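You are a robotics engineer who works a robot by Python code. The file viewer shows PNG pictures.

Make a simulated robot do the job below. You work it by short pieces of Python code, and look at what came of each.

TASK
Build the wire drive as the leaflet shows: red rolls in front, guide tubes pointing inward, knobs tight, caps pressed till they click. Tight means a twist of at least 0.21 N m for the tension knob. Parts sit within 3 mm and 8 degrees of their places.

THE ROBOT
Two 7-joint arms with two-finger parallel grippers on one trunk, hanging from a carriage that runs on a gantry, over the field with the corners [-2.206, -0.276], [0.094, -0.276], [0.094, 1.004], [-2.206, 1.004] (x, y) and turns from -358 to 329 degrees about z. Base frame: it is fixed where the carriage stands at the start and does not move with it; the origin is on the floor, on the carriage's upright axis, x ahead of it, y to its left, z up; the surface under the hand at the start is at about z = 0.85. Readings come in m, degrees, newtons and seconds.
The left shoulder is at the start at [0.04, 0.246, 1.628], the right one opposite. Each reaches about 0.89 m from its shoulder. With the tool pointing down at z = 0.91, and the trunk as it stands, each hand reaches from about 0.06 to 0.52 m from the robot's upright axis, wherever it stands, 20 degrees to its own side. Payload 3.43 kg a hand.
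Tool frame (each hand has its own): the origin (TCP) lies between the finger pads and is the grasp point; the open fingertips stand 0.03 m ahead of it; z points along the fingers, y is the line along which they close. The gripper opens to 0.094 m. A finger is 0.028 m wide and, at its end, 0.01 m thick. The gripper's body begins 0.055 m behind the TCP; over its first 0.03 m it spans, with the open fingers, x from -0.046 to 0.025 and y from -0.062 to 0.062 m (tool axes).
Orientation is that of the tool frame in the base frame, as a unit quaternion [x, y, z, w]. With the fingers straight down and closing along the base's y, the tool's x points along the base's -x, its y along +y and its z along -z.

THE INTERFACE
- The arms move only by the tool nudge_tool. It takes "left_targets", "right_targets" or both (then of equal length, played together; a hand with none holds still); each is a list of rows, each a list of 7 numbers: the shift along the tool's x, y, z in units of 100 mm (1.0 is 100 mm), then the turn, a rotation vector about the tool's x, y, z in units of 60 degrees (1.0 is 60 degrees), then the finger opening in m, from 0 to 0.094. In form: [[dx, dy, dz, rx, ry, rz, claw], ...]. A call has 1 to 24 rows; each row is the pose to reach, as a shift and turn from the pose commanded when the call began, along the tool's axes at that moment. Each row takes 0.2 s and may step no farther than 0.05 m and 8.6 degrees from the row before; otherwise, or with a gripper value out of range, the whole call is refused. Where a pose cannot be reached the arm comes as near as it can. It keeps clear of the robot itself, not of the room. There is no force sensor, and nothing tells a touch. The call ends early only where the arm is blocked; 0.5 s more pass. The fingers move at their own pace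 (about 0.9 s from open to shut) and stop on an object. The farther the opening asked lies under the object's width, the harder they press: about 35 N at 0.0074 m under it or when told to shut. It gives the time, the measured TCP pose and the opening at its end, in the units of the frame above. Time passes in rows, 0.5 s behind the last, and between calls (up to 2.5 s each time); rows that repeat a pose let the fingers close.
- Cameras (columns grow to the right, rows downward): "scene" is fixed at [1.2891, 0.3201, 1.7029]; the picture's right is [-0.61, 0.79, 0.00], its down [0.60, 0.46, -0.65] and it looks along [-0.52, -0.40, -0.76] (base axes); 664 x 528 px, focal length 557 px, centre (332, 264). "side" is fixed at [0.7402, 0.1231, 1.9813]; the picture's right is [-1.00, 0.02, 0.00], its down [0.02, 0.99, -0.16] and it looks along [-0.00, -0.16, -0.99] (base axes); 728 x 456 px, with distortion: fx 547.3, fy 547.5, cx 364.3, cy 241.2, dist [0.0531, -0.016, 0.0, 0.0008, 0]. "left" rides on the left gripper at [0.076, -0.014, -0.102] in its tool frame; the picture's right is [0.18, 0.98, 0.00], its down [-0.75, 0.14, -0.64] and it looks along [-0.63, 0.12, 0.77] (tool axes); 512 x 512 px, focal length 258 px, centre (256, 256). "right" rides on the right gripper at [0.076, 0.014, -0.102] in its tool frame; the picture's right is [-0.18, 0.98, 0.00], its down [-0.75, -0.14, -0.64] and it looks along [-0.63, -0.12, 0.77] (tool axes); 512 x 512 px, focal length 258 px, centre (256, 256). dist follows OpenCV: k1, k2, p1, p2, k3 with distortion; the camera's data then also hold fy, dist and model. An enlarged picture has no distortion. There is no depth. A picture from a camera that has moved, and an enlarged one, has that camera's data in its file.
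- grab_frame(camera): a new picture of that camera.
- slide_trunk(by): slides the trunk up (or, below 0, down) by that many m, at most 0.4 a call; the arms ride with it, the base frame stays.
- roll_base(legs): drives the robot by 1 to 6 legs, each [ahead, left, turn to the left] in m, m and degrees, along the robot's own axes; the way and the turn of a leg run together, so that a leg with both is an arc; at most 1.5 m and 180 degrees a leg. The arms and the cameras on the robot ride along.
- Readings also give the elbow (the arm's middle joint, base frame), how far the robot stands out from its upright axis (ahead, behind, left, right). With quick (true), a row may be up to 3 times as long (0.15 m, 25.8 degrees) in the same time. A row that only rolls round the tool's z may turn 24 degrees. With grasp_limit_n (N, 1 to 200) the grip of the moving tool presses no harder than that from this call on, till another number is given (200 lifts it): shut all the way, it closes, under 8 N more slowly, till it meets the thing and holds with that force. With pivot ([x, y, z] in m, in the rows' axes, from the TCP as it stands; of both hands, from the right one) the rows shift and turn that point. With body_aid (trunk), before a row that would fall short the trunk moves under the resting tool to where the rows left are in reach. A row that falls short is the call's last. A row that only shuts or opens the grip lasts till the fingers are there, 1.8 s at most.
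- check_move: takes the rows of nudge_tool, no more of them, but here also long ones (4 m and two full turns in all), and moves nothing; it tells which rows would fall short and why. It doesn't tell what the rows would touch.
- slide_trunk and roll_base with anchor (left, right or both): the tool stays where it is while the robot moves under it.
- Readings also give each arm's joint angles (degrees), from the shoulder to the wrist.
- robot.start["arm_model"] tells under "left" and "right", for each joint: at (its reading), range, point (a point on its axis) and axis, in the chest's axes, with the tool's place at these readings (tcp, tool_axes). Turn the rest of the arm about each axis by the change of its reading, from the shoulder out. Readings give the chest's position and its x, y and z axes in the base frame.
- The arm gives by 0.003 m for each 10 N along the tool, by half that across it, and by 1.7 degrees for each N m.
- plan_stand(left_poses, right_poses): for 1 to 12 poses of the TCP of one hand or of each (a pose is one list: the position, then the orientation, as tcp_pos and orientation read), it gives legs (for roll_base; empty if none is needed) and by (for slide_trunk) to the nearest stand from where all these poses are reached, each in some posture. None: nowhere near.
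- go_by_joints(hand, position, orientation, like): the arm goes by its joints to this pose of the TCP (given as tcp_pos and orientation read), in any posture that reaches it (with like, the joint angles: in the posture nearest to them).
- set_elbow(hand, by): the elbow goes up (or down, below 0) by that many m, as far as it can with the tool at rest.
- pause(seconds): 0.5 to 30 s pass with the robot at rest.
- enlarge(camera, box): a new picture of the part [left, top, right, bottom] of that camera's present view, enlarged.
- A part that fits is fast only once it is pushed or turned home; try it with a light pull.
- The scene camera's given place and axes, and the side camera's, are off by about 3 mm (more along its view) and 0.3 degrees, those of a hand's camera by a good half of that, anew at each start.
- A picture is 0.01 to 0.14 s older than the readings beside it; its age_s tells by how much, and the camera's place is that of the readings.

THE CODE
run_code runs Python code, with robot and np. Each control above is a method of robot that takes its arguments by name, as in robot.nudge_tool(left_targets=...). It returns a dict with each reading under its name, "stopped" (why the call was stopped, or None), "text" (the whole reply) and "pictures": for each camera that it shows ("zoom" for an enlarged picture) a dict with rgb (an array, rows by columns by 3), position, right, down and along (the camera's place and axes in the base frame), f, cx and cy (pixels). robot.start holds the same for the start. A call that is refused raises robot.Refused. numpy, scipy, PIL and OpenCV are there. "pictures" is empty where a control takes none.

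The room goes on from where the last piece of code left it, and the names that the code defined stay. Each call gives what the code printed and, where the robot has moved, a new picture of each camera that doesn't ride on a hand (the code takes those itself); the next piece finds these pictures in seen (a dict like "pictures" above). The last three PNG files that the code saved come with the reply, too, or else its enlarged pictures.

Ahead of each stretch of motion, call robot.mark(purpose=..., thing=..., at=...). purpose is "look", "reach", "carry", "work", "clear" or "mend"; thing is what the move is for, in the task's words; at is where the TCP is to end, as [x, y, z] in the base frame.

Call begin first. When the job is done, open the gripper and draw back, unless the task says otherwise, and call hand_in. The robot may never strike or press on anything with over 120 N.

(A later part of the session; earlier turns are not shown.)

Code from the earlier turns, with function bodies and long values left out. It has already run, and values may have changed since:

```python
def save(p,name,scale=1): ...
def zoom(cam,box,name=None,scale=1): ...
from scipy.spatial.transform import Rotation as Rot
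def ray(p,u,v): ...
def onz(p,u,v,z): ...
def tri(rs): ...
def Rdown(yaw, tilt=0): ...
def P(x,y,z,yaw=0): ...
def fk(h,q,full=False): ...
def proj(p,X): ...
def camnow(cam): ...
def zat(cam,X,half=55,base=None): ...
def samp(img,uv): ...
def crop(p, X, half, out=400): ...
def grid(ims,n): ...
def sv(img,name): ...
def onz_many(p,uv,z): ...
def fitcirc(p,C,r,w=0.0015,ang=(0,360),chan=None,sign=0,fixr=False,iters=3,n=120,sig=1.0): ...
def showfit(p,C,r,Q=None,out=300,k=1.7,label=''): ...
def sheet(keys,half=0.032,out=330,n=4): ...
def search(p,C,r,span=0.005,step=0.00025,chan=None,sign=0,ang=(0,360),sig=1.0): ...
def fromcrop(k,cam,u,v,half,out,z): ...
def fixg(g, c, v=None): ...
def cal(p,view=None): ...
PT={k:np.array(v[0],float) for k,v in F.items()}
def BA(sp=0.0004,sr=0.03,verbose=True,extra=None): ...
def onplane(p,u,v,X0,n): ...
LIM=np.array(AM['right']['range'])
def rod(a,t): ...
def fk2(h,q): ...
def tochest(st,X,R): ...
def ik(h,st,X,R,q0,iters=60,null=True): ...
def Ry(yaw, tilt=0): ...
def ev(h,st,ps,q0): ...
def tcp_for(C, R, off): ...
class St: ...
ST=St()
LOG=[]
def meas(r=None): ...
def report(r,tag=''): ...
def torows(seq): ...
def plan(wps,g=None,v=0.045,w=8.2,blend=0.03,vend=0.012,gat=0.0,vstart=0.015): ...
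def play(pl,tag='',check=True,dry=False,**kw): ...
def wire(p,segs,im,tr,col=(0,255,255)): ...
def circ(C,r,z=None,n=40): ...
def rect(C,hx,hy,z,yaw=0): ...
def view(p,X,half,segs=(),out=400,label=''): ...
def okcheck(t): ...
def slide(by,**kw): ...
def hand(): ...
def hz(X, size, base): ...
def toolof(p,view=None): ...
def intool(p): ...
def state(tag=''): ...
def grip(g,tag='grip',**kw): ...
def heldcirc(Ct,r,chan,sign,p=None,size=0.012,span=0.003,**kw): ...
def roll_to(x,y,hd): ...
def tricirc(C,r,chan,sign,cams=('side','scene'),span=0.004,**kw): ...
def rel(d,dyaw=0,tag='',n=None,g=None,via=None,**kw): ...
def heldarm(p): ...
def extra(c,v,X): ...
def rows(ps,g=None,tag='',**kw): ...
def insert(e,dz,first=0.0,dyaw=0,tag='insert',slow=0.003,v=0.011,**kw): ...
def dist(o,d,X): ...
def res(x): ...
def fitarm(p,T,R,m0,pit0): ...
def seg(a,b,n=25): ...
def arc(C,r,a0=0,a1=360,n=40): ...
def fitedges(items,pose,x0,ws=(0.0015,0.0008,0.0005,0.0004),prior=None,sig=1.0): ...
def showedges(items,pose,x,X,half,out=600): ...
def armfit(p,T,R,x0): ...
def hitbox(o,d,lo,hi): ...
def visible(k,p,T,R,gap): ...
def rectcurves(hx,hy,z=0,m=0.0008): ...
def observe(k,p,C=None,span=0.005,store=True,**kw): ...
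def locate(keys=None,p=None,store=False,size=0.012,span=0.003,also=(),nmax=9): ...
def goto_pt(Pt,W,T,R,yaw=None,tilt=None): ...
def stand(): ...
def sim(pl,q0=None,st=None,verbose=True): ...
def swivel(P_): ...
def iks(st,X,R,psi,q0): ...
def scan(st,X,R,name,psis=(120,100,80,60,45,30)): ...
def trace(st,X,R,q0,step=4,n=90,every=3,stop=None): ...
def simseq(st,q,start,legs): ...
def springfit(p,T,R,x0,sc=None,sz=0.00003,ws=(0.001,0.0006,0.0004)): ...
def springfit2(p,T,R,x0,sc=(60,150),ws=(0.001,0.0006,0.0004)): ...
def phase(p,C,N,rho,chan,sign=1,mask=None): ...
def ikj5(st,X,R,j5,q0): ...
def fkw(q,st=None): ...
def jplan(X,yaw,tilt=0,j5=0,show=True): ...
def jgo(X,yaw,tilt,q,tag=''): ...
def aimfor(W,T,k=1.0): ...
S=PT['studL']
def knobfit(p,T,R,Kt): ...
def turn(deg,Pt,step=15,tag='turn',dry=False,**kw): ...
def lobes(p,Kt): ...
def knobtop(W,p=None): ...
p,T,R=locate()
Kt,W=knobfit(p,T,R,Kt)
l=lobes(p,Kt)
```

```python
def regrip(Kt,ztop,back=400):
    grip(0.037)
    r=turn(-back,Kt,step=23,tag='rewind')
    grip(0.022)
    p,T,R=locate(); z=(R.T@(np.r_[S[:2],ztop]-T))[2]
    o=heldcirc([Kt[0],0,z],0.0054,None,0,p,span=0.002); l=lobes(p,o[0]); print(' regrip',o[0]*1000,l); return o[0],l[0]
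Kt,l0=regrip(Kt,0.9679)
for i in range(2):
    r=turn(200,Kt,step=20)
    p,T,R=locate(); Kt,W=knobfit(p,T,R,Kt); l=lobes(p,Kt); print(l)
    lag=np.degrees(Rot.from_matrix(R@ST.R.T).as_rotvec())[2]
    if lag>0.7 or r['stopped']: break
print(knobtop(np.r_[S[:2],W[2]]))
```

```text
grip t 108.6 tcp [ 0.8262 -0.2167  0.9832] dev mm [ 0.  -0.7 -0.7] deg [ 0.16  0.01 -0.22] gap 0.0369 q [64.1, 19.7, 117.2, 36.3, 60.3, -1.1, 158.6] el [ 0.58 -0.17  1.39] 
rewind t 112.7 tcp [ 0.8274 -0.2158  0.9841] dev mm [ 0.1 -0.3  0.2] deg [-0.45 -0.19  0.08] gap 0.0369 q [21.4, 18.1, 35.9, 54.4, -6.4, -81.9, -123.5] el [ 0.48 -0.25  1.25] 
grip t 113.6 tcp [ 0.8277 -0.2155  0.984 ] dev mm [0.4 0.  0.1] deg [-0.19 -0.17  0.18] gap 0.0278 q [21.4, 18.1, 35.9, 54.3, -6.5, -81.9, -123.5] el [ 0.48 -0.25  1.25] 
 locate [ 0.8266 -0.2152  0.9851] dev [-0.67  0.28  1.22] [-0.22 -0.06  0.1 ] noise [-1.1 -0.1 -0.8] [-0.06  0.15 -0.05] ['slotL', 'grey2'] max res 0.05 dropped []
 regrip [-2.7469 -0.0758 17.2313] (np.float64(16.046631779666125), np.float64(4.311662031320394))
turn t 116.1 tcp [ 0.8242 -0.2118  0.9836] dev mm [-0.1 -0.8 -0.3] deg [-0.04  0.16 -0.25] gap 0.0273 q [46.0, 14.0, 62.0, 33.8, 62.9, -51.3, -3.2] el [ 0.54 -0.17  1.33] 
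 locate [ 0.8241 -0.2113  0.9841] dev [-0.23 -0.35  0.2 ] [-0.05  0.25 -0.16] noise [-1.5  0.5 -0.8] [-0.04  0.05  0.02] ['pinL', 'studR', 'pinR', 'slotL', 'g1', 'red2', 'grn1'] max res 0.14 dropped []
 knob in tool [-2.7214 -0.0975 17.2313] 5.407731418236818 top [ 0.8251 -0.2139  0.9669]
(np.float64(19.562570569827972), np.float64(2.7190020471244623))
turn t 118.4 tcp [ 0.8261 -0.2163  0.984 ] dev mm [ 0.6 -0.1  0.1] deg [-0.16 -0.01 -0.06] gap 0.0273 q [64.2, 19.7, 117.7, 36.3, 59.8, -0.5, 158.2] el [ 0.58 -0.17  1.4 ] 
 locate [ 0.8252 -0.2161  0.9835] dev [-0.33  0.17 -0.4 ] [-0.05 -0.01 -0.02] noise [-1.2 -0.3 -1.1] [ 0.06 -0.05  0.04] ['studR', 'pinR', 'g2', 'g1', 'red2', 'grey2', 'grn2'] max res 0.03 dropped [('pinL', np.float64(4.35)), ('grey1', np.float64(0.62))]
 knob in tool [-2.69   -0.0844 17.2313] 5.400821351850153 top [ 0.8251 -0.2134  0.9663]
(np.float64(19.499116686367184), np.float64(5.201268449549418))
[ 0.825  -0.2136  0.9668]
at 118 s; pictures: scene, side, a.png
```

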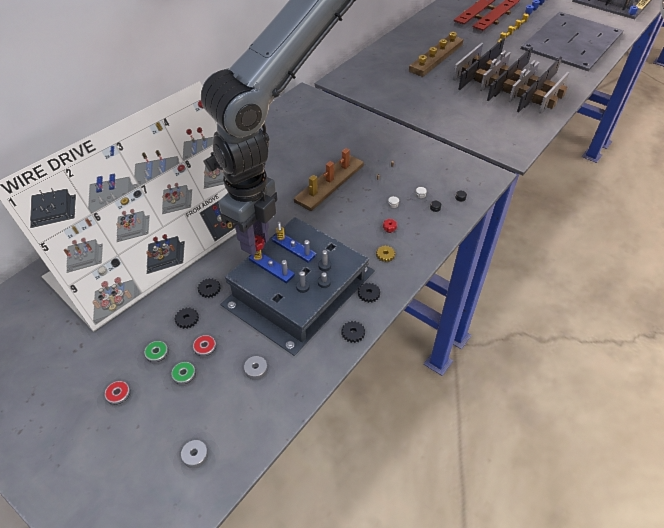

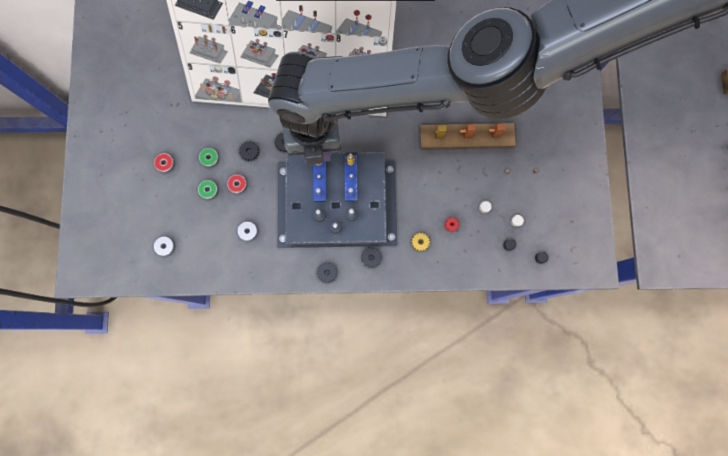

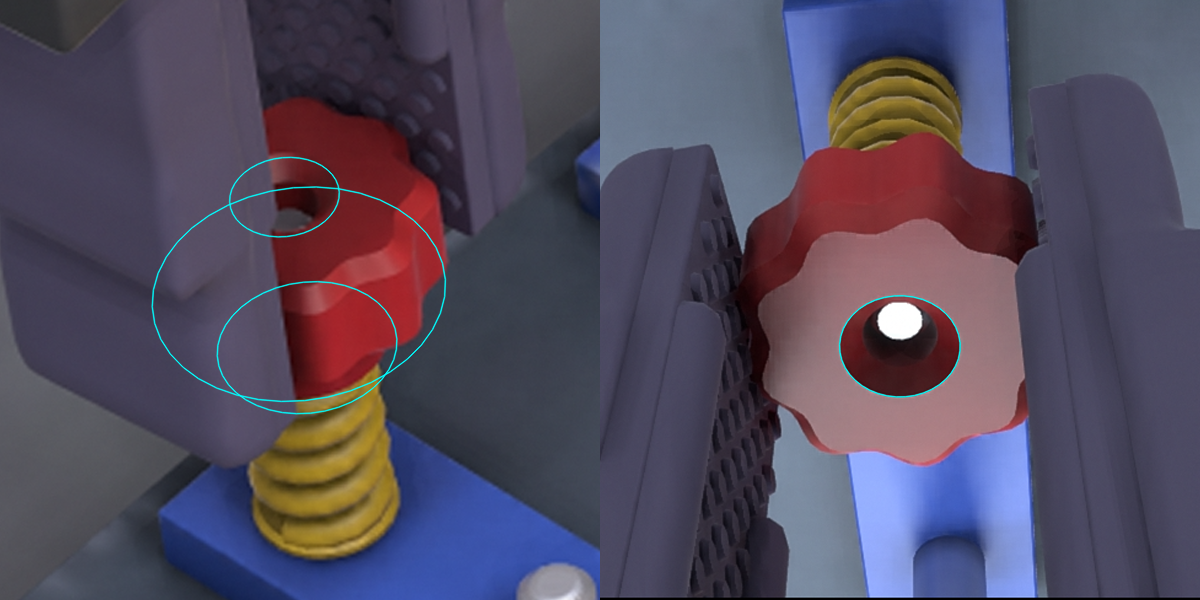

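```python
def rewind(Kt,back,dz=0):
    sh=np.array([Kt[0],0,dz]); n=int(np.ceil((back-8)/23.5)); a=[8]+[8+(back-8)*(i+1)/n for i in range(n)]
    r=robot.nudge_tool(right_targets=[[sh[0]/0.1,0,sh[2]/0.1,0,0,-v/60,float(ST.g)] for v in a])
    ST.X=ST.X+ST.R@sh; ST.yaw+=back; ST.R=Ry(ST.yaw,ST.tilt); report(r,'rewind')
def regrip(Kt,ztop,back=400,dz=0):
    grip(0.037); rewind(Kt,back,dz); grip(0.022)
    p,T,R=locate(); z=(R.T@(np.r_[S[:2],ztop]-T))[2]
    o=heldcirc([0,0,z],0.0054,None,0,p,span=0.002); l=lobes(p,o[0]); print(' regrip',o[0]*1000,l); return o[0],l[0]
Kt,l0=regrip(Kt,0.9668,back=390,dz=0.0005)
for i in range(3):
    r=turn(120,Kt,step=20)
    p,T,R=locate(); Kt,W=knobfit(p,T,R,Kt); l=lobes(p,Kt); print(l)
    lag=np.degrees(Rot.from_matrix(R@ST.R.T).as_rotvec())[2]
    if lag>0.6 or r['stopped'] or (l[0]-l0+20)%40-20<-2: break
    l0=l[0]
```

```text
grip t 119.2 tcp [ 0.8269 -0.2157  0.9836] dev mm [ 1.4  0.5 -0.3] deg [-0.16 -0.01 -0.22] gap 0.0373 q [64.3, 19.5, 117.6, 36.7, 59.9, -0.6, 158.1] el [ 0.58 -0.17  1.39] 
rewind t 123.3 tcp [ 0.8255 -0.2141  0.9828] dev mm [ 0.2 -0.6 -0.6] deg [0.05 0.1  0.08] gap 0.0373 q [21.7, 17.3, 36.2, 54.4, -2.4, -81.9, -117.5] el [ 0.47 -0.25  1.25] 
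grip t 124.0 tcp [ 0.8256 -0.2139  0.9827] dev mm [ 0.3 -0.4 -0.7] deg [ 0.1  -0.05  0.08] gap 0.0289 q [21.7, 17.3, 36.2, 54.4, -2.4, -81.8, -117.4] el [ 0.47 -0.25  1.25] 
 locate [ 0.825  -0.2139  0.9836] dev [-0.27 -0.32  0.14] [ 0.12 -0.02  0.14] noise [-0.8 -0.4  1. ] [ 0.02 -0.01  0.02] ['studR', 'grey2'] max res 0.01 dropped []
 regrip [-0.1314 -0.0083 16.7554] (np.float64(10.45417958688977), np.float64(3.962937437272599))
turn t 125.6 tcp [ 0.825  -0.2136  0.9824] dev mm [-0.1 -0.2 -1. ] deg [-0.11 -0.12 -0.07] gap 0.0287 q [36.0, 13.4, 44.5, 42.0, 52.5, -69.4, -54.4] el [ 0.51 -0.19  1.29] 
 locate [ 0.8247 -0.2136  0.9833] dev [-0.42 -0.2  -0.14] [0.03 0.02 0.17] noise [-0.5 -0.5  0.3] [ 0.02 -0.04  0.22] ['pinR', 'shL', 'slotC', 'slotL'] max res 0.1 dropped [('studR', np.float64(1.07))]
 knob in tool [-0.1664  0.0027 16.7554] 5.373117429631868 top [ 0.8248 -0.2136  0.9665]
(np.float64(9.515206907825089), np.float64(4.761799736715182))
turn t 127.2 tcp [ 0.8253 -0.2138  0.9823] dev mm [-0.  -0.5 -1.1] deg [ 0.    0.   -0.32] gap 0.0271 q [51.4, 15.4, 75.8, 31.5, 65.4, -38.0, 36.7] el [ 0.55 -0.17  1.35] 
 locate [ 0.8249 -0.2139  0.9834] dev [-0.38 -0.58 -0.  ] [-0.02  0.13 -0.26] noise [-0.3  0.9 -0.9] [-0.02 -0.    0.  ] ['pinL', 'pinR', 'slotC', 'slotR', 'g2', 'g1'] max res 0.1 dropped []
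 knob in tool [ 0.4963  0.0095 16.7554] 5.369638315599218 top [ 0.8251 -0.2134  0.9667]
(np.float64(23.96436823347636), np.float64(2.948443788717214))
turn t 128.9 tcp [ 0.8247 -0.2131  0.9829] dev mm [-0.6 -0.7 -0.5] deg [-0.26  0.    0.74] gap 0.0278 q [61.8, 17.8, 108.8, 35.0, 62.7, -7.7, 133.9] el [ 0.58 -0.17  1.38] 
 locate [ 0.8238 -0.2122  0.9832] dev [-1.45  0.19 -0.23] [-0.2  -0.08  0.6 ] noise [-0.9  0.  -0.4] [ 0.02 -0.    0.05] ['studR', 'grey2'] max res 0.01 dropped []
 knob in tool [ 1.9095  0.0404 16.7554] 5.3683347788718105 top [ 0.8249 -0.2139  0.9664]
(np.float64(3.6392511543903208), np.float64(4.250570541834731))
at 129 s; pictures: scene, side, a.png
```

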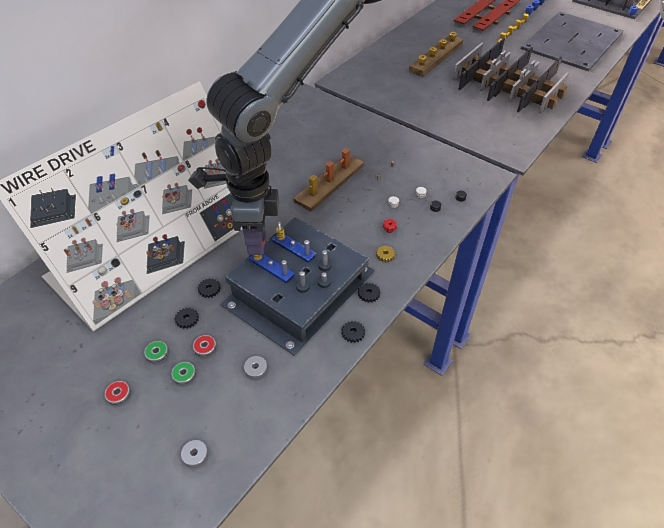

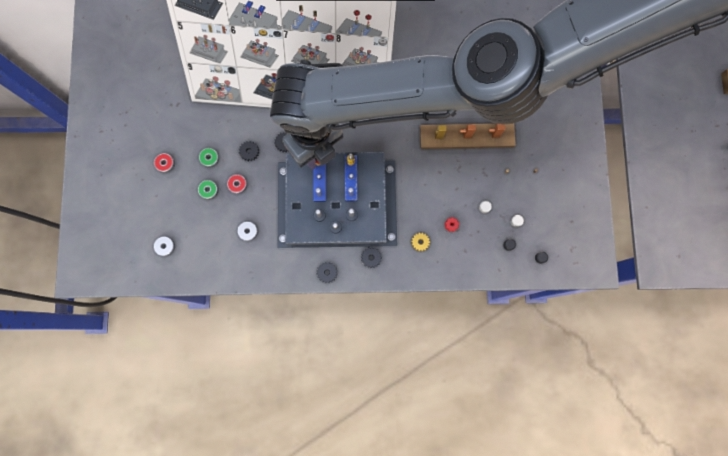

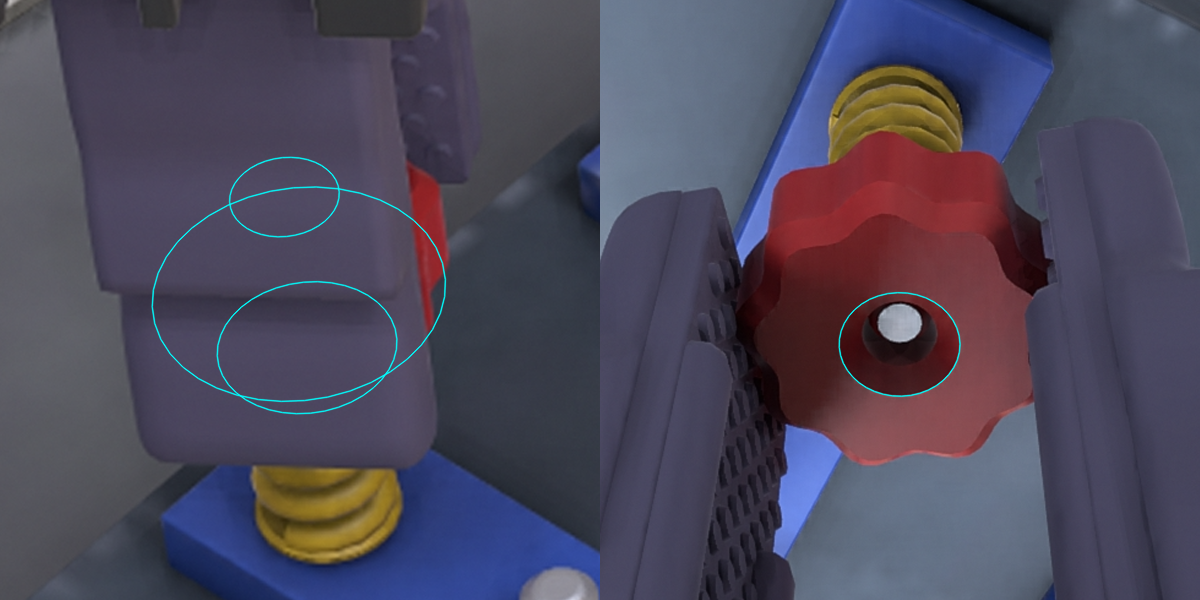

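```python
p,T,R=locate()
Kt2,W=knobfit(p,T,R,Kt)
print(lobes(p,Kt2))
sv(p['rgb'],'b.png')
for l in LOG[-14:]: print(l[0],l[3].round(4),np.degrees(Rot.from_matrix(l[4]@l[2].T).as_rotvec()).round(2),l[5])
z=zoom('scene',[0,0,664,528]); sv(z['rgb'],'c.png')
```

```text
locate [ 0.8238 -0.2122  0.9832] dev [-1.45  0.19 -0.24] [-0.2  -0.08  0.6 ] noise [-0.9  0.  -0.4] [ 0.02 -0.    0.05] ['studR', 'grey2'] max res 0.01 dropped []
 knob in tool [ 1.9152  0.0398 16.7554] 5.368849257698971 top [ 0.8249 -0.2139  0.9664]
(np.float64(3.628154989518377), np.float64(4.072810534660099))
grip [ 0.826  -0.2148  0.9836] [-0.13 -0.32 -0.03] 0.0275
turn [ 0.8253 -0.2135  0.984 ] [-0.1   0.06  0.07] 0.0271
turn [ 0.8252 -0.2143  0.9824] [ 0.16  0.01 -0.06] 0.0271
grip [ 0.8262 -0.2167  0.9832] [ 0.16  0.01 -0.22] 0.0369
rewind [ 0.8274 -0.2158  0.9841] [-0.45 -0.19  0.08] 0.0369
grip [ 0.8277 -0.2155  0.984 ] [-0.19 -0.17  0.18] 0.0278
turn [ 0.8242 -0.2118  0.9836] [-0.04  0.16 -0.25] 0.0273
turn [ 0.8261 -0.2163  0.984 ] [-0.16 -0.01 -0.06] 0.0273
grip [ 0.8269 -0.2157  0.9836] [-0.16 -0.01 -0.22] 0.0373
rewind [ 0.8255 -0.2141  0.9828] [0.05 0.1  0.08] 0.0373
grip [ 0.8256 -0.2139  0.9827] [ 0.1  -0.05  0.08] 0.0289
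turn [ 0.825  -0.2136  0.9824] [-0.11 -0.12 -0.07] 0.0287
turn [ 0.8253 -0.2138  0.9823] [ 0.    0.   -0.32] 0.0271
turn [ 0.8247 -0.2131  0.9829] [-0.26  0.    0.74] 0.0278
at 129 s; pictures: a.png, b.png, c.png
```

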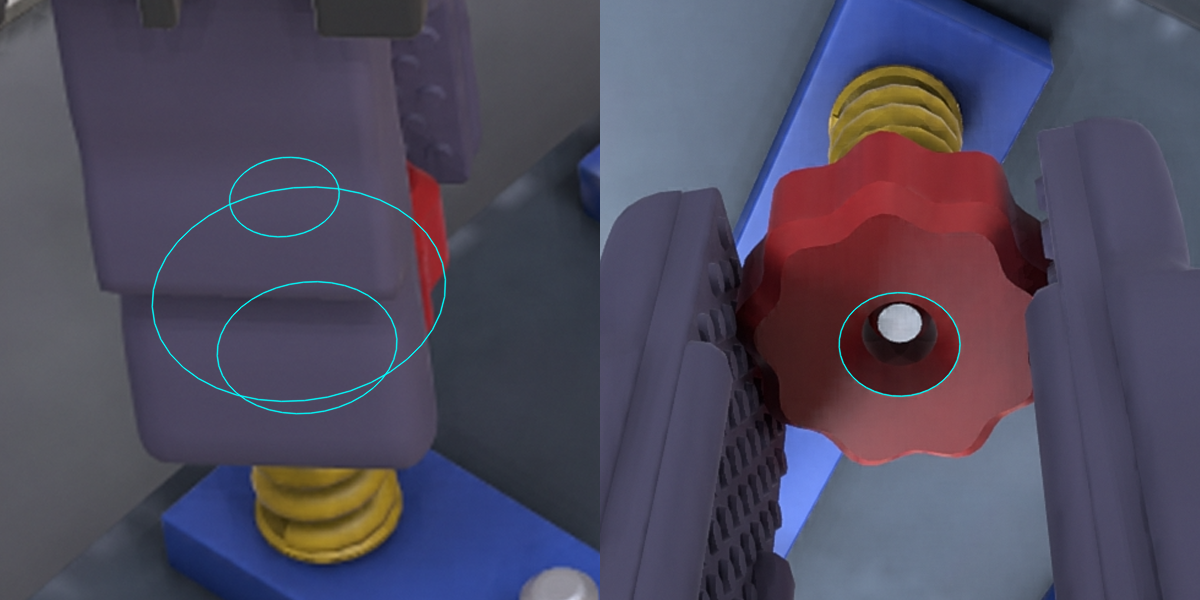

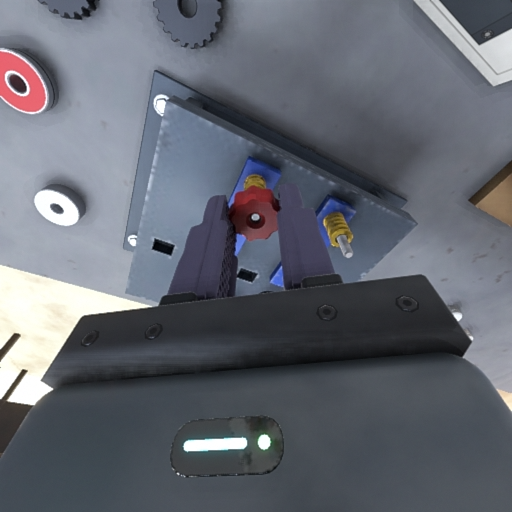

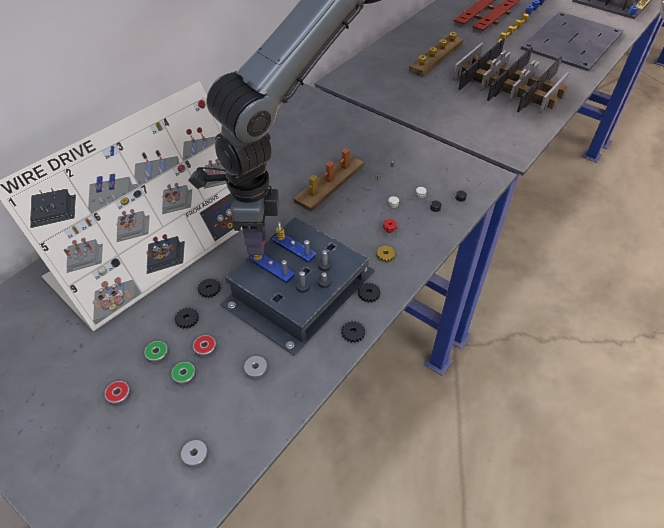

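```python
robot.mark(purpose='work',thing='tension knob',at=[float(v) for v in ST.X])
turn(20,Kt,step=7)
p,T,R=locate()
Kt2,W=knobfit(p,T,R,Kt)
print(lobes(p,Kt2))
```

```text
turn t 129.9 tcp [ 0.8257 -0.2137  0.9821] dev mm [-0.2 -1.6 -1.3] deg [-0.25  0.05  0.02] gap 0.0286 q [63.7, 18.9, 115.2, 35.9, 60.8, -2.2, 150.0] el [ 0.58 -0.17  1.39] 
 locate [ 0.8248 -0.2129  0.9835] dev [-1.11 -0.73  0.06] [-0.22  0.01  0.14] noise [-0.6 -0.7 -0.7] [ 0.02  0.05 -0.  ] ['studR', 'pinR', 'g2', 'g1', 'red2', 'grey2'] max res 0.05 dropped [('pinL', np.float64(3.69))]
 knob in tool [ 1.083   0.0823 16.7554] 5.357348841865228 top [ 0.825  -0.214   0.9667]
(np.float64(23.919732387097323), np.float64(4.854698337799672))
at 130 s; pictures: scene, side, a.png
```

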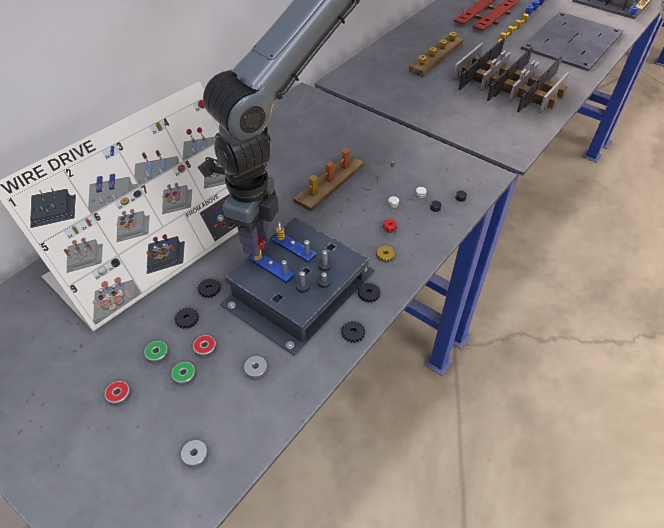

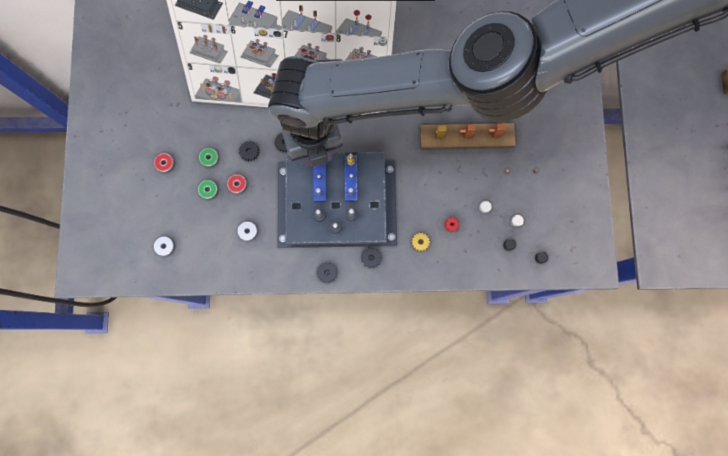

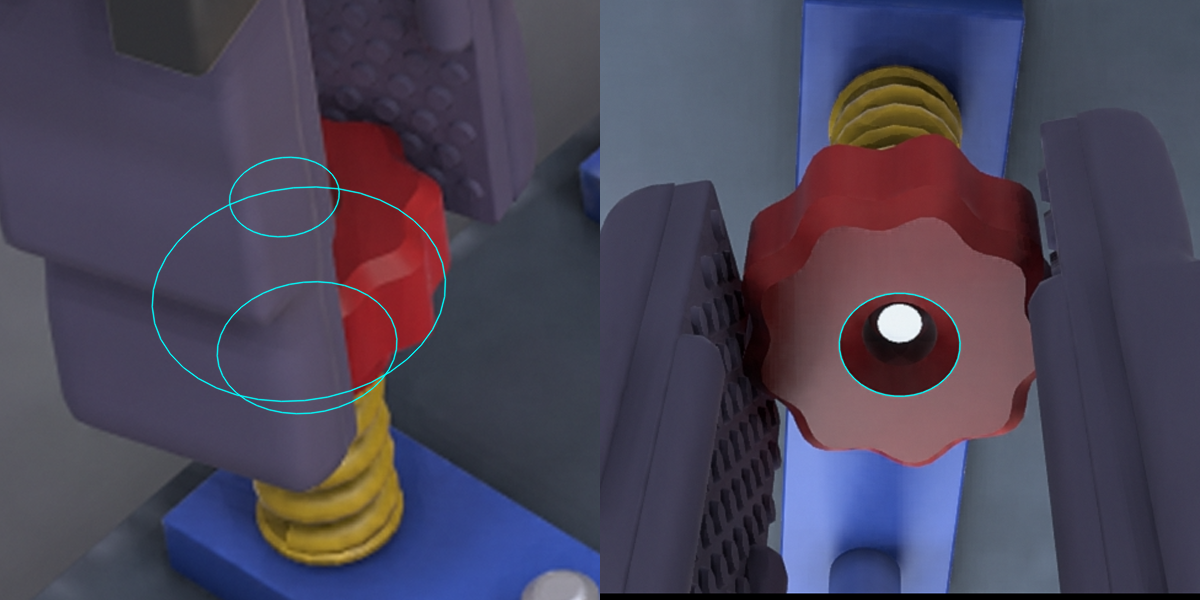

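```python
print(ST.X,ST.yaw,stand())
for l in LOG[-40:]:
    print(l[0],l[1].round(4),round(np.degrees(np.arctan2(-l[2][1,0],-l[2][0,0]))),l[5])
K2=PT['knob2'];SR=PT['studR']
q0=np.array(ST.r['right_joint angles'])
for y1,y2 in((-100,60),(-75,120),(-60,150),(-120,30)):
    print(y1,y2)
    simseq(stand(),q0,list(ST.X)+[ST.yaw,0],[('to',[(ST.X[0],ST.X[1],1.03,ST.yaw+10,0),(K2[0]+0.02,K2[1],1.03,y1-15,0),(K2[0],K2[1],0.92,y1,0)]),('down',[(K2[0],K2[1],0.89,y1,0)]),('carry',[(K2[0],K2[1],1.02,y1+40,0),(SR[0],SR[1],1.03,y2-5,0),(SR[0],SR[1],1.0,y2,0)]),('turn',[(SR[0],SR[1],0.987,-255,0)])])
```

```text
[ 0.8259 -0.2121  0.9834] -255.0 (0.09, -0.1222, 44.9, 1.5399)
roll [ 0.635  -0.2417  0.9935] 31 0.03
elbow [ 0.635  -0.2417  0.9935] 31 0.03
over sp2 [ 0.6223 -0.4432  0.9208] 0 0.03
elbow [ 0.6223 -0.4432  0.9208] 0 0.03
at sp2 [ 0.6263 -0.4429  0.8908] 0 0.03
grip [ 0.6263 -0.4429  0.8908] 0 0.0142
over studL [ 0.8212 -0.2137  1.0096] 0 0.0142
insert [ 0.8202 -0.2143  0.9841] 0 0.0142
step [ 0.8215 -0.214   0.9801] 0 0.0142
seat [ 0.8218 -0.2141  0.9609] 0 0.0142
grip [ 0.8218 -0.2141  0.9609] 0 0.0458
slide [ 0.8218 -0.2141  1.0029] 0 0.0459
leave [ 0.68  -0.15   1.005] 10 0.0459
over knob1 [ 0.6231 -0.1239  0.925 ] 143 0.0459
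at knob1 [ 0.6234 -0.1243  0.8893] 143 0.0459
grip [ 0.6234 -0.1243  0.8893] 143 0.0271
over studL [ 0.825  -0.2136  1.0099] -175 0.0271
insert [ 0.8255 -0.2131  0.9939] -175 0.0271
down [ 0.8264 -0.2137  0.9859] -175 0.0272
press [ 0.827  -0.214   0.9839] 173 0.0271
turn [ 0.826  -0.2143  0.9839] 65 0.0271
turn [ 0.827  -0.214   0.9839] 155 0.0271
turn [ 0.8261 -0.2145  0.9839] 95 0.0271
grip [ 0.8261 -0.2145  0.9839] 95 0.0371
rewind [ 0.8268 -0.2143  0.9839] 135 0.0371
grip [ 0.8268 -0.2143  0.9839] 135 0.0275
turn [ 0.8255 -0.2125  0.9839] -65 0.0271
turn [ 0.8262 -0.216   0.9839] 95 0.0271
grip [ 0.8262 -0.216   0.9839] 95 0.0369
rewind [ 0.8273 -0.2155  0.9839] 135 0.0369
grip [ 0.8273 -0.2155  0.9839] 135 0.0278
turn [ 0.8243 -0.211   0.9839] -65 0.0273
turn [ 0.8255 -0.2162  0.9839] 95 0.0273
grip [ 0.8255 -0.2162  0.9839] 95 0.0373
rewind [ 0.8253 -0.2135  0.9834] 125 0.0373
grip [ 0.8253 -0.2135  0.9834] 125 0.0289
turn [ 0.8251 -0.2134  0.9834] 5 0.0287
turn [ 0.8253 -0.2133  0.9834] -115 0.0271
turn [ 0.8253 -0.2124  0.9834] 125 0.0278
turn [ 0.8259 -0.2121  0.9834] 105 0.0286
-100 60
to       [  7. -23.  32.  84.  64. -64.  52.] sw 40 min margin 0 err 0.1441 el [ 0.26 -0.14  1.23] el ymin -0.15 step 16.0 
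down     [  7. -23.  35.  79.  54. -61.  60.] sw 41 min margin 0 err 0.0039 el [ 0.26 -0.14  1.23] el ymin -0.14 step 4.0 
carry    [ 12.   8.  34.  76.  22. -90. -72.] sw 2 min margin 0 err 0.0 el [ 0.41 -0.25  1.22] el ymin -0.32 step 18.0 ZONE
turn     [ 54.   1.  91.  61.  70. -31. 154.] sw 85 min margin 7 err 0.0 el [ 0.51 -0.1   1.34] el ymin -0.25 step 7.0 
-75 120
to       [  7. -23.  32.  84.  64. -64.  27.] sw 40 min margin 0 err 0.1448 el [ 0.26 -0.14  1.23] el ymin -0.15 step 16.0 
down     [  7. -23.  35.  79.  54. -61.  35.] sw 41 min margin 0 err 0.0039 el [ 0.26 -0.14  1.23] el ymin -0.14 step 4.0 
carry    [  11.    8.   36.   77.    8.  -90. -120.] sw 1 min margin 0 err 0.0 el [ 0.4  -0.25  1.22] el ymin -0.32 step 19.0 ZONE
turn     [ 58.   1.  98.  62.  68. -25. 149.] sw 93 min margin 7 err 0.0 el [ 0.52 -0.1   1.36] el ymin -0.25 step 7.0 
-60 150
to       [  7. -23.  32.  84.  64. -64.  12.] sw 40 min margin 0 err 0.146 el [ 0.26 -0.14  1.23] el ymin -0.15 step 16.0 
down     [  7. -23.  35.  79.  54. -61.  20.] sw 41 min margin 0 err 0.0039 el [ 0.26 -0.14  1.23] el ymin -0.14 step 4.0 
carry    [  11.    8.   37.   77.    2.  -90. -145.] sw 0 min margin 0 err 0.0 el [ 0.4  -0.26  1.22] el ymin -0.32 step 18.0 ZONE
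turn     [ 60.   2. 102.  62.  66. -21. 147.] sw 97 min margin 7 err 0.0 el [ 0.53 -0.09  1.37] el ymin -0.25 step 7.0 
-120 30
to       [ 72. -22. 138.  89.  35. -16.   9.] sw 132 min margin 0 err 0.1188 el [0.43 0.02 1.42] el ymin -0.15 step 24.0 
down     [ 68. -20. 139.  83.  32. -15.  10.] sw 132 min margin 2 err 0.0 el [0.43 0.01 1.4 ] el ymin 0.01 step 3.0 
carry    [  67.    3.  111.   67.   63.  -14. -146.] sw 107 min margin 0 err 0.0046 el [ 0.54 -0.09  1.4 ] el ymin -0.09 step 12.0 
turn     [ 83.  18. 147.  71.  35.   9. 113.] sw 146 min margin 0 err 0.0003 el [ 0.6  -0.13  1.48] el ymin -0.13 step 8.0
at 130 s; pictures: none, as the robot has not moved
```

```python
print(LIM, ST.r['trunk travel left (down, up)'])
q0=np.array(ST.r['right_joint angles'])
for up in (0.035,):
  st=list(stand()); st[3]+=up
  for y1,y2 in((-100,60),(-75,120),(-140,20),(-170,-30)):
    print(up,y1,y2)
    simseq(st,q0,list(ST.X+[0,0,up])+[ST.yaw,0],[('to',[(0.66,-0.15,1.018,ST.yaw+(y1-ST.yaw)*.55,0),(K2[0],K2[1],0.955,y1-8,0),(K2[0],K2[1],0.92,y1,0)]),('down',[(K2[0],K2[1],0.89,y1,0)]),('carry',[(K2[0],K2[1],0.94,y1+20,0),(0.66,-0.15,1.015,y1+(y2-y1)*.6,0),(SR[0],SR[1],1.018,y2-3,0),(SR[0],SR[1],1.01,y2,0)]),('turn',[(SR[0],SR[1],0.987,-255,0)])])
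```

```text
[[ -66.  170.]
 [ -23.  147.]
 [-147.  147.]
 [   2.  144.]
 [ -84.   84.]
 [-115.  115.]
 [-172.  172.]] [-0.693, 0.088]
0.035 -100 60
to       [ 63. -23. 130.  81.  36. -18.  -3.] sw 124 min margin 0 err 0.1155 el [0.41 0.01 1.41] el ymin -0.14 step 15.0 
down     [ 59. -21. 131.  74.  33. -16.  -1.] sw 126 min margin 1 err 0.0 el [ 0.41 -0.01  1.39] el ymin -0.01 step 3.0 
carry    [  53.    1.   91.   58.   69.  -31. -159.] sw 85 min margin 0 err 0.0089 el [ 0.51 -0.11  1.37] el ymin -0.11 step 11.0 
turn     [ 76.  18. 147.  63.  37.   8. 117.] sw 143 min margin 0 err 0.0002 el [ 0.59 -0.14  1.47] el ymin -0.14 step 8.0 
0.035 -75 120
to       [  7. -23.  36.  78.  52. -60.  36.] sw 42 min margin 0 err 0.0956 el [ 0.26 -0.14  1.26] el ymin -0.15 step 15.0 
down     [  9. -23.  40.  72.  45. -56.  41.] sw 45 min margin 0 err 0.0 el [ 0.27 -0.14  1.26] el ymin -0.14 step 3.0 
carry    [ 11.  12.  40.  70. -27. -85. -89.] sw -6 min margin 1 err 0.0 el [ 0.41 -0.27  1.26] el ymin -0.27 step 7.0 
turn     [ 54.   4.  98.  54.  63. -25. 156.] sw 92 min margin 16 err 0.0 el [ 0.52 -0.11  1.38] el ymin -0.27 step 7.0 
0.035 -140 20
to       [ 64. -23. 131.  81.  36. -17.  36.] sw 126 min margin 0 err 0.0626 el [0.41 0.01 1.41] el ymin -0.14 step 13.0 
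down     [ 60. -20. 132.  74.  33. -15.  38.] sw 127 min margin 1 err 0.0 el [ 0.42 -0.01  1.39] el ymin -0.01 step 3.0 
carry    [  53.    1.   91.   58.   69.  -31. -119.] sw 85 min margin 0 err 0.0082 el [ 0.51 -0.11  1.37] el ymin -0.11 step 10.0 
turn     [ 76.  18. 147.  63.  37.   8. 117.] sw 143 min margin 0 err 0.0001 el [ 0.59 -0.14  1.47] el ymin -0.14 step 8.0 
0.035 -170 -30
to       [ 64. -23. 132.  81.  36. -17.  66.] sw 126 min margin 0 err 0.048 el [0.41 0.01 1.41] el ymin -0.13 step 13.0 
down     [ 60. -20. 132.  74.  33. -15.  68.] sw 127 min margin 1 err 0.0 el [ 0.42 -0.01  1.39] el ymin -0.01 step 3.0 
carry    [ 55.   2.  95.  59.  67. -27. -72.] sw 89 min margin 0 err 0.0081 el [ 0.52 -0.1   1.38] el ymin -0.1 step 10.0 
turn     [ 76.  18. 147.  63.  37.   8. 117.] sw 143 min margin 0 err 0.0001 el [ 0.59 -0.14  1.47] el ymin -0.14 step 8.0
at 130 s; pictures: none, as the robot has not moved
```

```python
def jplan2(q0,st,X,yaw,tilt=0,j5=0,show=True,g=None,gap=0.04,n=9):
    q0=np.array(q0,float); S=fk2('right',q0)[2][1]; S=rod([0,0,1],np.radians(st[2]))@S+[st[0],st[1],st[3]]
    az=np.degrees(np.arctan2(X[1]-S[1],X[0]-S[0]))
    if g is None:
        g=np.array([10,5,0,60,0,-70,0.]); g[4]=j5; g[6]=np.clip(az-yaw-j5,-170,170); g[2]=np.clip(st[2]-az,-90,90)
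    q,e=ikj5(st,np.array(X),Ry(yaw,tilt),j5,g)
    if show:
        print('goal',q.round(0),round(e,2),'margin',np.minimum(q-LIM[:,0],LIM[:,1]-q).min().round(0))
        for t in np.linspace(0,1,n):
            T,R,el=fkw(q0+(q-q0)*t,st); tips=np.array([T+R@[a,b,0.03] for a in(-.014,.014) for b in(-gap/2-.01,gap/2+.01)])
            print('  ',T.round(3),'tip z',tips[:,2].min().round(3),'lean',np.degrees(np.arccos(np.clip(-R[2,2],-1,1))).round(0),el.round(2))
    return q
st=list(stand()); st[3]+=0.04
for yaw,j5 in((40,0),(90,-20),(100,0)):
    q=jplan2(q0,st,[K2[0],K2[1],0.93],yaw,0,j5)
    for y2 in (yaw+60,yaw+100):
        simseq(st,q,[K2[0],K2[1],0.93,yaw,0],[('down',[(K2[0],K2[1],0.89,yaw,0)]),('carry',[(K2[0],K2[1],0.94,yaw+10,0),(0.66,-0.15,1.015,yaw+(y2-yaw)*.6,0),(SR[0],SR[1],1.018,y2-3,0),(SR[0],SR[1],1.01,y2,0)]),('turn',[(SR[0],SR[1],0.987,-255,0)])])
```

```text
goal [ -9.  -2.  11.  85.   0. -76.  -6.] 0.0 margin 21.0
   [ 0.826 -0.215  1.023] tip z 0.993 lean 0.0 [ 0.58 -0.17  1.43]
   [ 0.835 -0.314  1.004] tip z 0.971 lean 14.0 [ 0.56 -0.18  1.39]
   [ 0.854 -0.379  1.014] tip z 0.976 lean 25.0 [ 0.53 -0.18  1.35]
   [ 0.875 -0.395  1.033] tip z 0.99 lean 33.0 [ 0.5  -0.2   1.32]
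   [ 0.884 -0.363  1.041] tip z 0.998 lean 35.0 [ 0.46 -0.21  1.29]
   [ 0.863 -0.298  1.027] tip z 0.984 lean 32.0 [ 0.42 -0.22  1.27]
   [ 0.801 -0.218  0.995] tip z 0.956 lean 24.0 [ 0.37 -0.24  1.25]
   [ 0.696 -0.145  0.957] tip z 0.924 lean 13.0 [ 0.32 -0.26  1.24]
   [ 0.555 -0.092  0.93 ] tip z 0.9 lean 0.0 [ 0.27 -0.28  1.24]
down     [ -7.  -1.  11.  76.  -0. -69.  -6.] sw 0 min margin 21 err 0.0 el [ 0.28 -0.27  1.24] el ymin -0.28 step 4.0 
carry    [ 11.  15.  39.  67. -39. -83. -57.] sw -11 min margin 22 err 0.0 el [ 0.43 -0.28  1.27] el ymin -0.29 step 8.0 
turn     [ 49.   3.  88.  52.  65. -33. 163.] sw 82 min margin 9 err 0.0 el [ 0.51 -0.12  1.36] el ymin -0.28 step 7.0 
down     [ -7.  -1.  11.  76.  -0. -69.  -6.] sw 0 min margin 21 err 0.0 el [ 0.28 -0.27  1.24] el ymin -0.28 step 4.0 
carry    [ 11.  20.  35.  62. -55. -78. -79.] sw -20 min margin 22 err 0.0 el [ 0.45 -0.3   1.28] el ymin -0.3 step 7.0 
turn     [ 50.   3.  90.  52.  65. -32. 162.] sw 83 min margin 10 err 0.0 el [ 0.51 -0.12  1.36] el ymin -0.3 step 7.0 
goal [ -9.   4.   9.  84. -20. -75. -34.] 0.0 margin 27.0
   [ 0.826 -0.215  1.023] tip z 0.993 lean 0.0 [ 0.58 -0.17  1.43]
   [ 0.85  -0.325  1.01 ] tip z 0.976 lean 16.0 [ 0.56 -0.18  1.39]
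   [ 0.882 -0.393  1.031] tip z 0.991 lean 30.0 [ 0.54 -0.19  1.36]
   [ 0.913 -0.403  1.06 ] tip z 1.016 lean 38.0 [ 0.51 -0.2   1.32]
   [ 0.926 -0.36   1.072] tip z 1.029 lean 41.0 [ 0.47 -0.22  1.3 ]
   [ 0.902 -0.282  1.056] tip z 1.013 lean 37.0 [ 0.43 -0.24  1.27]
   [ 0.829 -0.197  1.015] tip z 0.98 lean 27.0 [ 0.39 -0.26  1.25]
   [ 0.709 -0.129  0.966] tip z 0.931 lean 14.0 [ 0.34 -0.28  1.24]
   [ 0.555 -0.092  0.93 ] tip z 0.9 lean 0.0 [ 0.29 -0.31  1.24]
down     [ -7.   6.   6.  75. -17. -68. -34.] sw -12 min margin 28 err 0.0 el [ 0.31 -0.3   1.24] el ymin -0.3 step 4.0 
carry    [ 11.  22.  32.  61. -59. -76. -84.] sw -24 min margin 24 err 0.0 el [ 0.45 -0.31  1.28] el ymin -0.31 step 9.0 
turn     [ 50.   3.  89.  52.  65. -32. 163.] sw 83 min margin 9 err 0.0 el [ 0.51 -0.12  1.36] el ymin -0.3 step 7.0 
down     [ -7.   6.   6.  75. -17. -68. -34.] sw -12 min margin 28 err 0.0 el [ 0.31 -0.3   1.24] el ymin -0.3 step 4.0 
carry    [  12.   29.   22.   57.  -68.  -66. -108.] sw -39 min margin 12 err 0.0 el [ 0.48 -0.33  1.3 ] el ymin -0.33 step 8.0 
turn     [ 50.   3.  90.  52.  64. -32. 162.] sw 84 min margin 10 err 0.0 el [ 0.51 -0.12  1.36] el ymin -0.33 step 7.0 
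goal [ -9.  -2.  11.  85.  -0. -76. -66.] 0.0 margin 21.0
   [ 0.826 -0.215  1.023] tip z 0.993 lean 0.0 [ 0.58 -0.17  1.43]
   [ 0.835 -0.314  1.004] tip z 0.97 lean 14.0 [ 0.56 -0.18  1.39]
   [ 0.854 -0.379  1.014] tip z 0.974 lean 25.0 [ 0.53 -0.18  1.35]
   [ 0.875 -0.395  1.033] tip z 0.99 lean 33.0 [ 0.5  -0.2   1.32]
   [ 0.884 -0.363  1.041] tip z 0.997 lean 35.0 [ 0.46 -0.21  1.29]
   [ 0.863 -0.298  1.027] tip z 0.988 lean 32.0 [ 0.42 -0.22  1.27]
   [ 0.801 -0.218  0.995] tip z 0.96 lean 24.0 [ 0.37 -0.24  1.25]
   [ 0.696 -0.145  0.957] tip z 0.92 lean 13.0 [ 0.32 -0.26  1.24]
   [ 0.555 -0.092  0.93 ] tip z 0.9 lean 0.0 [ 0.27 -0.28  1.24]
down     [ -7.  -1.  11.  76.  -0. -69. -66.] sw 0 min margin 21 err 0.0 el [ 0.28 -0.27  1.24] el ymin -0.28 step 4.0 
carry    [  11.   15.   39.   67.  -39.  -83. -117.] sw -11 min margin 22 err 0.0 el [ 0.43 -0.28  1.27] el ymin -0.29 step 8.0 
turn     [ 57.   5. 104.  54.  61. -20. 152.] sw 99 min margin 17 err 0.0 el [ 0.53 -0.12  1.39] el ymin -0.28 step 7.0 
down     [ -7.  -1.  11.  76.  -0. -69. -66.] sw 0 min margin 21 err 0.0 el [ 0.28 -0.27  1.24] el ymin -0.28 step 4.0 
carry    [  11.   20.   35.   62.  -55.  -78. -139.] sw -20 min margin 22 err 0.0 el [ 0.45 -0.3   1.28] el ymin -0.3 step 7.0 
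turn     [ 57.   5. 106.  54.  61. -19. 151.] sw 100 min margin 17 err 0.0 el [ 0.53 -0.12  1.39] el ymin -0.3 step 7.0
at 130 s; pictures: none, as the robot has not moved
```

```python
for up in (0.0,0.035):
  st=list(stand()); st[3]+=up
  for ya,y1,y2 in((10,60,150),(40,100,160),(60,130,160),(-20,20,130)):
    print(up,ya,y1,y2)
    simseq(st,q0,list(ST.X+[0,0,up])+[ST.yaw,0],[('to',[(ST.X[0],ST.X[1],1.019,ST.yaw+(0 if up else 0),0),(0.67,-0.15,1.018,ya,0),(K2[0]+0.01,K2[1],0.945,y1-8,0),(K2[0],K2[1],0.92,y1,0)]),('down',[(K2[0],K2[1],0.89,y1,0)]),('carry',[(K2[0]+0.01,K2[1],0.94,y1+(y2-y1)*.1,0),(0.66,-0.15,1.015,y1+(y2-y1)*.6,0),(SR[0],SR[1],1.018,y2-3,0),(SR[0],SR[1],1.01,y2,0)]),('turn',[(SR[0],SR[1],0.987,-255,0)])])
```

```text
0.0 10 60 150
to       [   7.  -23.   32.   84.   64.  -63. -108.] sw 40 min margin 0 err 0.0358 el [ 0.26 -0.14  1.23] el ymin -0.15 step 11.0 
down     [   7.  -23.   35.   79.   54.  -61. -100.] sw 41 min margin 0 err 0.0043 el [ 0.26 -0.14  1.23] el ymin -0.14 step 4.0 
carry    [  13.    9.   31.   76.   35.  -92. -172.] sw 2 min margin 0 err 0.0 el [ 0.41 -0.25  1.22] el ymin -0.27 step 11.0 
turn     [ 67.   4. 113.  65.  61. -12. 139.] sw 109 min margin 4 err 0.0 el [ 0.54 -0.09  1.39] el ymin -0.24 step 7.0 
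0.0 40 100 160
to       [   7.  -23.   32.   84.   64.  -64. -148.] sw 40 min margin 0 err 0.0286 el [ 0.26 -0.14  1.23] el ymin -0.15 step 9.0 
down     [   7.  -23.   35.   79.   54.  -61. -140.] sw 41 min margin 0 err 0.0039 el [ 0.26 -0.14  1.23] el ymin -0.14 step 4.0 
carry    [  12.    9.   33.   77.   23.  -92. -172.] sw 1 min margin 0 err 0.0001 el [ 0.41 -0.25  1.22] el ymin -0.27 step 17.0 
turn     [ 65.   4. 111.  64.  62. -15. 141.] sw 106 min margin 4 err 0.0 el [ 0.54 -0.09  1.39] el ymin -0.25 step 7.0 
0.0 60 130 160
to       [   4.  -21.   26.   84.   62.  -67. -172.] sw 34 min margin 0 err 0.0043 el [ 0.25 -0.16  1.22] el ymin -0.16 step 11.0 
down     [   6.  -22.   32.   79.   53.  -62. -167.] sw 39 min margin 1 err 0.0 el [ 0.25 -0.15  1.22] el ymin -0.15 step 4.0 
carry    [  12.    9.   33.   77.   23.  -92. -172.] sw 1 min margin 0 err 0.0 el [ 0.41 -0.25  1.22] el ymin -0.27 step 12.0 
turn     [ 65.   4. 111.  64.  62. -15. 141.] sw 106 min margin 4 err 0.0 el [ 0.54 -0.09  1.39] el ymin -0.25 step 7.0 
0.0 -20 20 130
to       [  7. -23.  32.  84.  64. -63. -69.] sw 40 min margin 0 err 0.04 el [ 0.26 -0.14  1.23] el ymin -0.15 step 13.0 
down     [  7. -23.  35.  79.  54. -61. -60.] sw 41 min margin 0 err 0.005 el [ 0.26 -0.14  1.23] el ymin -0.14 step 4.0 
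carry    [  13.    9.   31.   76.   32.  -92. -150.] sw 2 min margin 2 err 0.0 el [ 0.41 -0.25  1.22] el ymin -0.27 step 10.0 
turn     [ 63.   3. 108.  63.  64. -17. 143.] sw 103 min margin 4 err 0.0 el [ 0.54 -0.09  1.38] el ymin -0.25 step 7.0 
0.035 10 60 150
to       [  8. -23.  36.  78.  52. -60. -99.] sw 42 min margin 0 err 0.0029 el [ 0.26 -0.14  1.26] el ymin -0.16 step 7.0 
down     [  9. -23.  40.  72.  45. -56. -94.] sw 45 min margin 0 err 0.0 el [ 0.27 -0.14  1.26] el ymin -0.14 step 3.0 
carry    [  13.    8.   35.   71.   22.  -86. -163.] sw 4 min margin 1 err 0.0 el [ 0.41 -0.24  1.26] el ymin -0.24 step 9.0 
turn     [ 70.  11. 131.  60.  49.  -0. 131.] sw 127 min margin 13 err 0.0 el [ 0.57 -0.12  1.44] el ymin -0.24 step 7.0 
0.035 40 100 160
to       [   3.  -19.   28.   79.   48.  -65. -129.] sw 33 min margin 0 err 0.0002 el [ 0.25 -0.17  1.25] el ymin -0.17 step 7.0 
down     [   5.  -20.   33.   73.   41.  -60. -125.] sw 37 min margin 3 err 0.0 el [ 0.26 -0.16  1.25] el ymin -0.16 step 3.0 
carry    [  13.    8.   35.   71.   21.  -86. -172.] sw 4 min margin 0 err 0.0 el [ 0.41 -0.24  1.26] el ymin -0.24 step 8.0 
turn     [ 71.  12. 133.  60.  47.   1. 130.] sw 129 min margin 5 err 0.0 el [ 0.57 -0.12  1.45] el ymin -0.24 step 7.0 
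0.035 60 130 160
to       [  -1.  -16.   22.   80.   42.  -68. -148.] sw 25 min margin 0 err 0.0 el [ 0.25 -0.19  1.25] el ymin -0.19 step 7.0 
down     [   2.  -17.   27.   74.   36.  -63. -146.] sw 29 min margin 6 err 0.0 el [ 0.26 -0.18  1.25] el ymin -0.19 step 3.0 
carry    [  13.    8.   35.   71.   21.  -86. -172.] sw 4 min margin 0 err 0.0 el [ 0.41 -0.24  1.26] el ymin -0.25 step 7.0 
turn     [ 71.  12. 133.  60.  47.   1. 130.] sw 129 min margin 5 err 0.0 el [ 0.57 -0.12  1.45] el ymin -0.24 step 7.0 
0.035 -20 20 130
to       [  8. -23.  37.  78.  53. -59. -60.] sw 42 min margin 0 err 0.0182 el [ 0.26 -0.14  1.26] el ymin -0.16 step 7.0 
down     [ 10. -23.  41.  72.  45. -56. -55.] sw 45 min margin 0 err 0.0027 el [ 0.27 -0.13  1.26] el ymin -0.14 step 3.0 
carry    [  12.    8.   36.   72.   13.  -86. -135.] sw 3 min margin 1 err 0.0 el [ 0.41 -0.25  1.26] el ymin -0.25 step 9.0 
turn     [ 65.   8. 121.  58.  54.  -7. 139.] sw 117 min margin 15 err 0.0 el [ 0.55 -0.11  1.42] el ymin -0.24 step 7.0
at 130 s; pictures: none, as the robot has not moved
```

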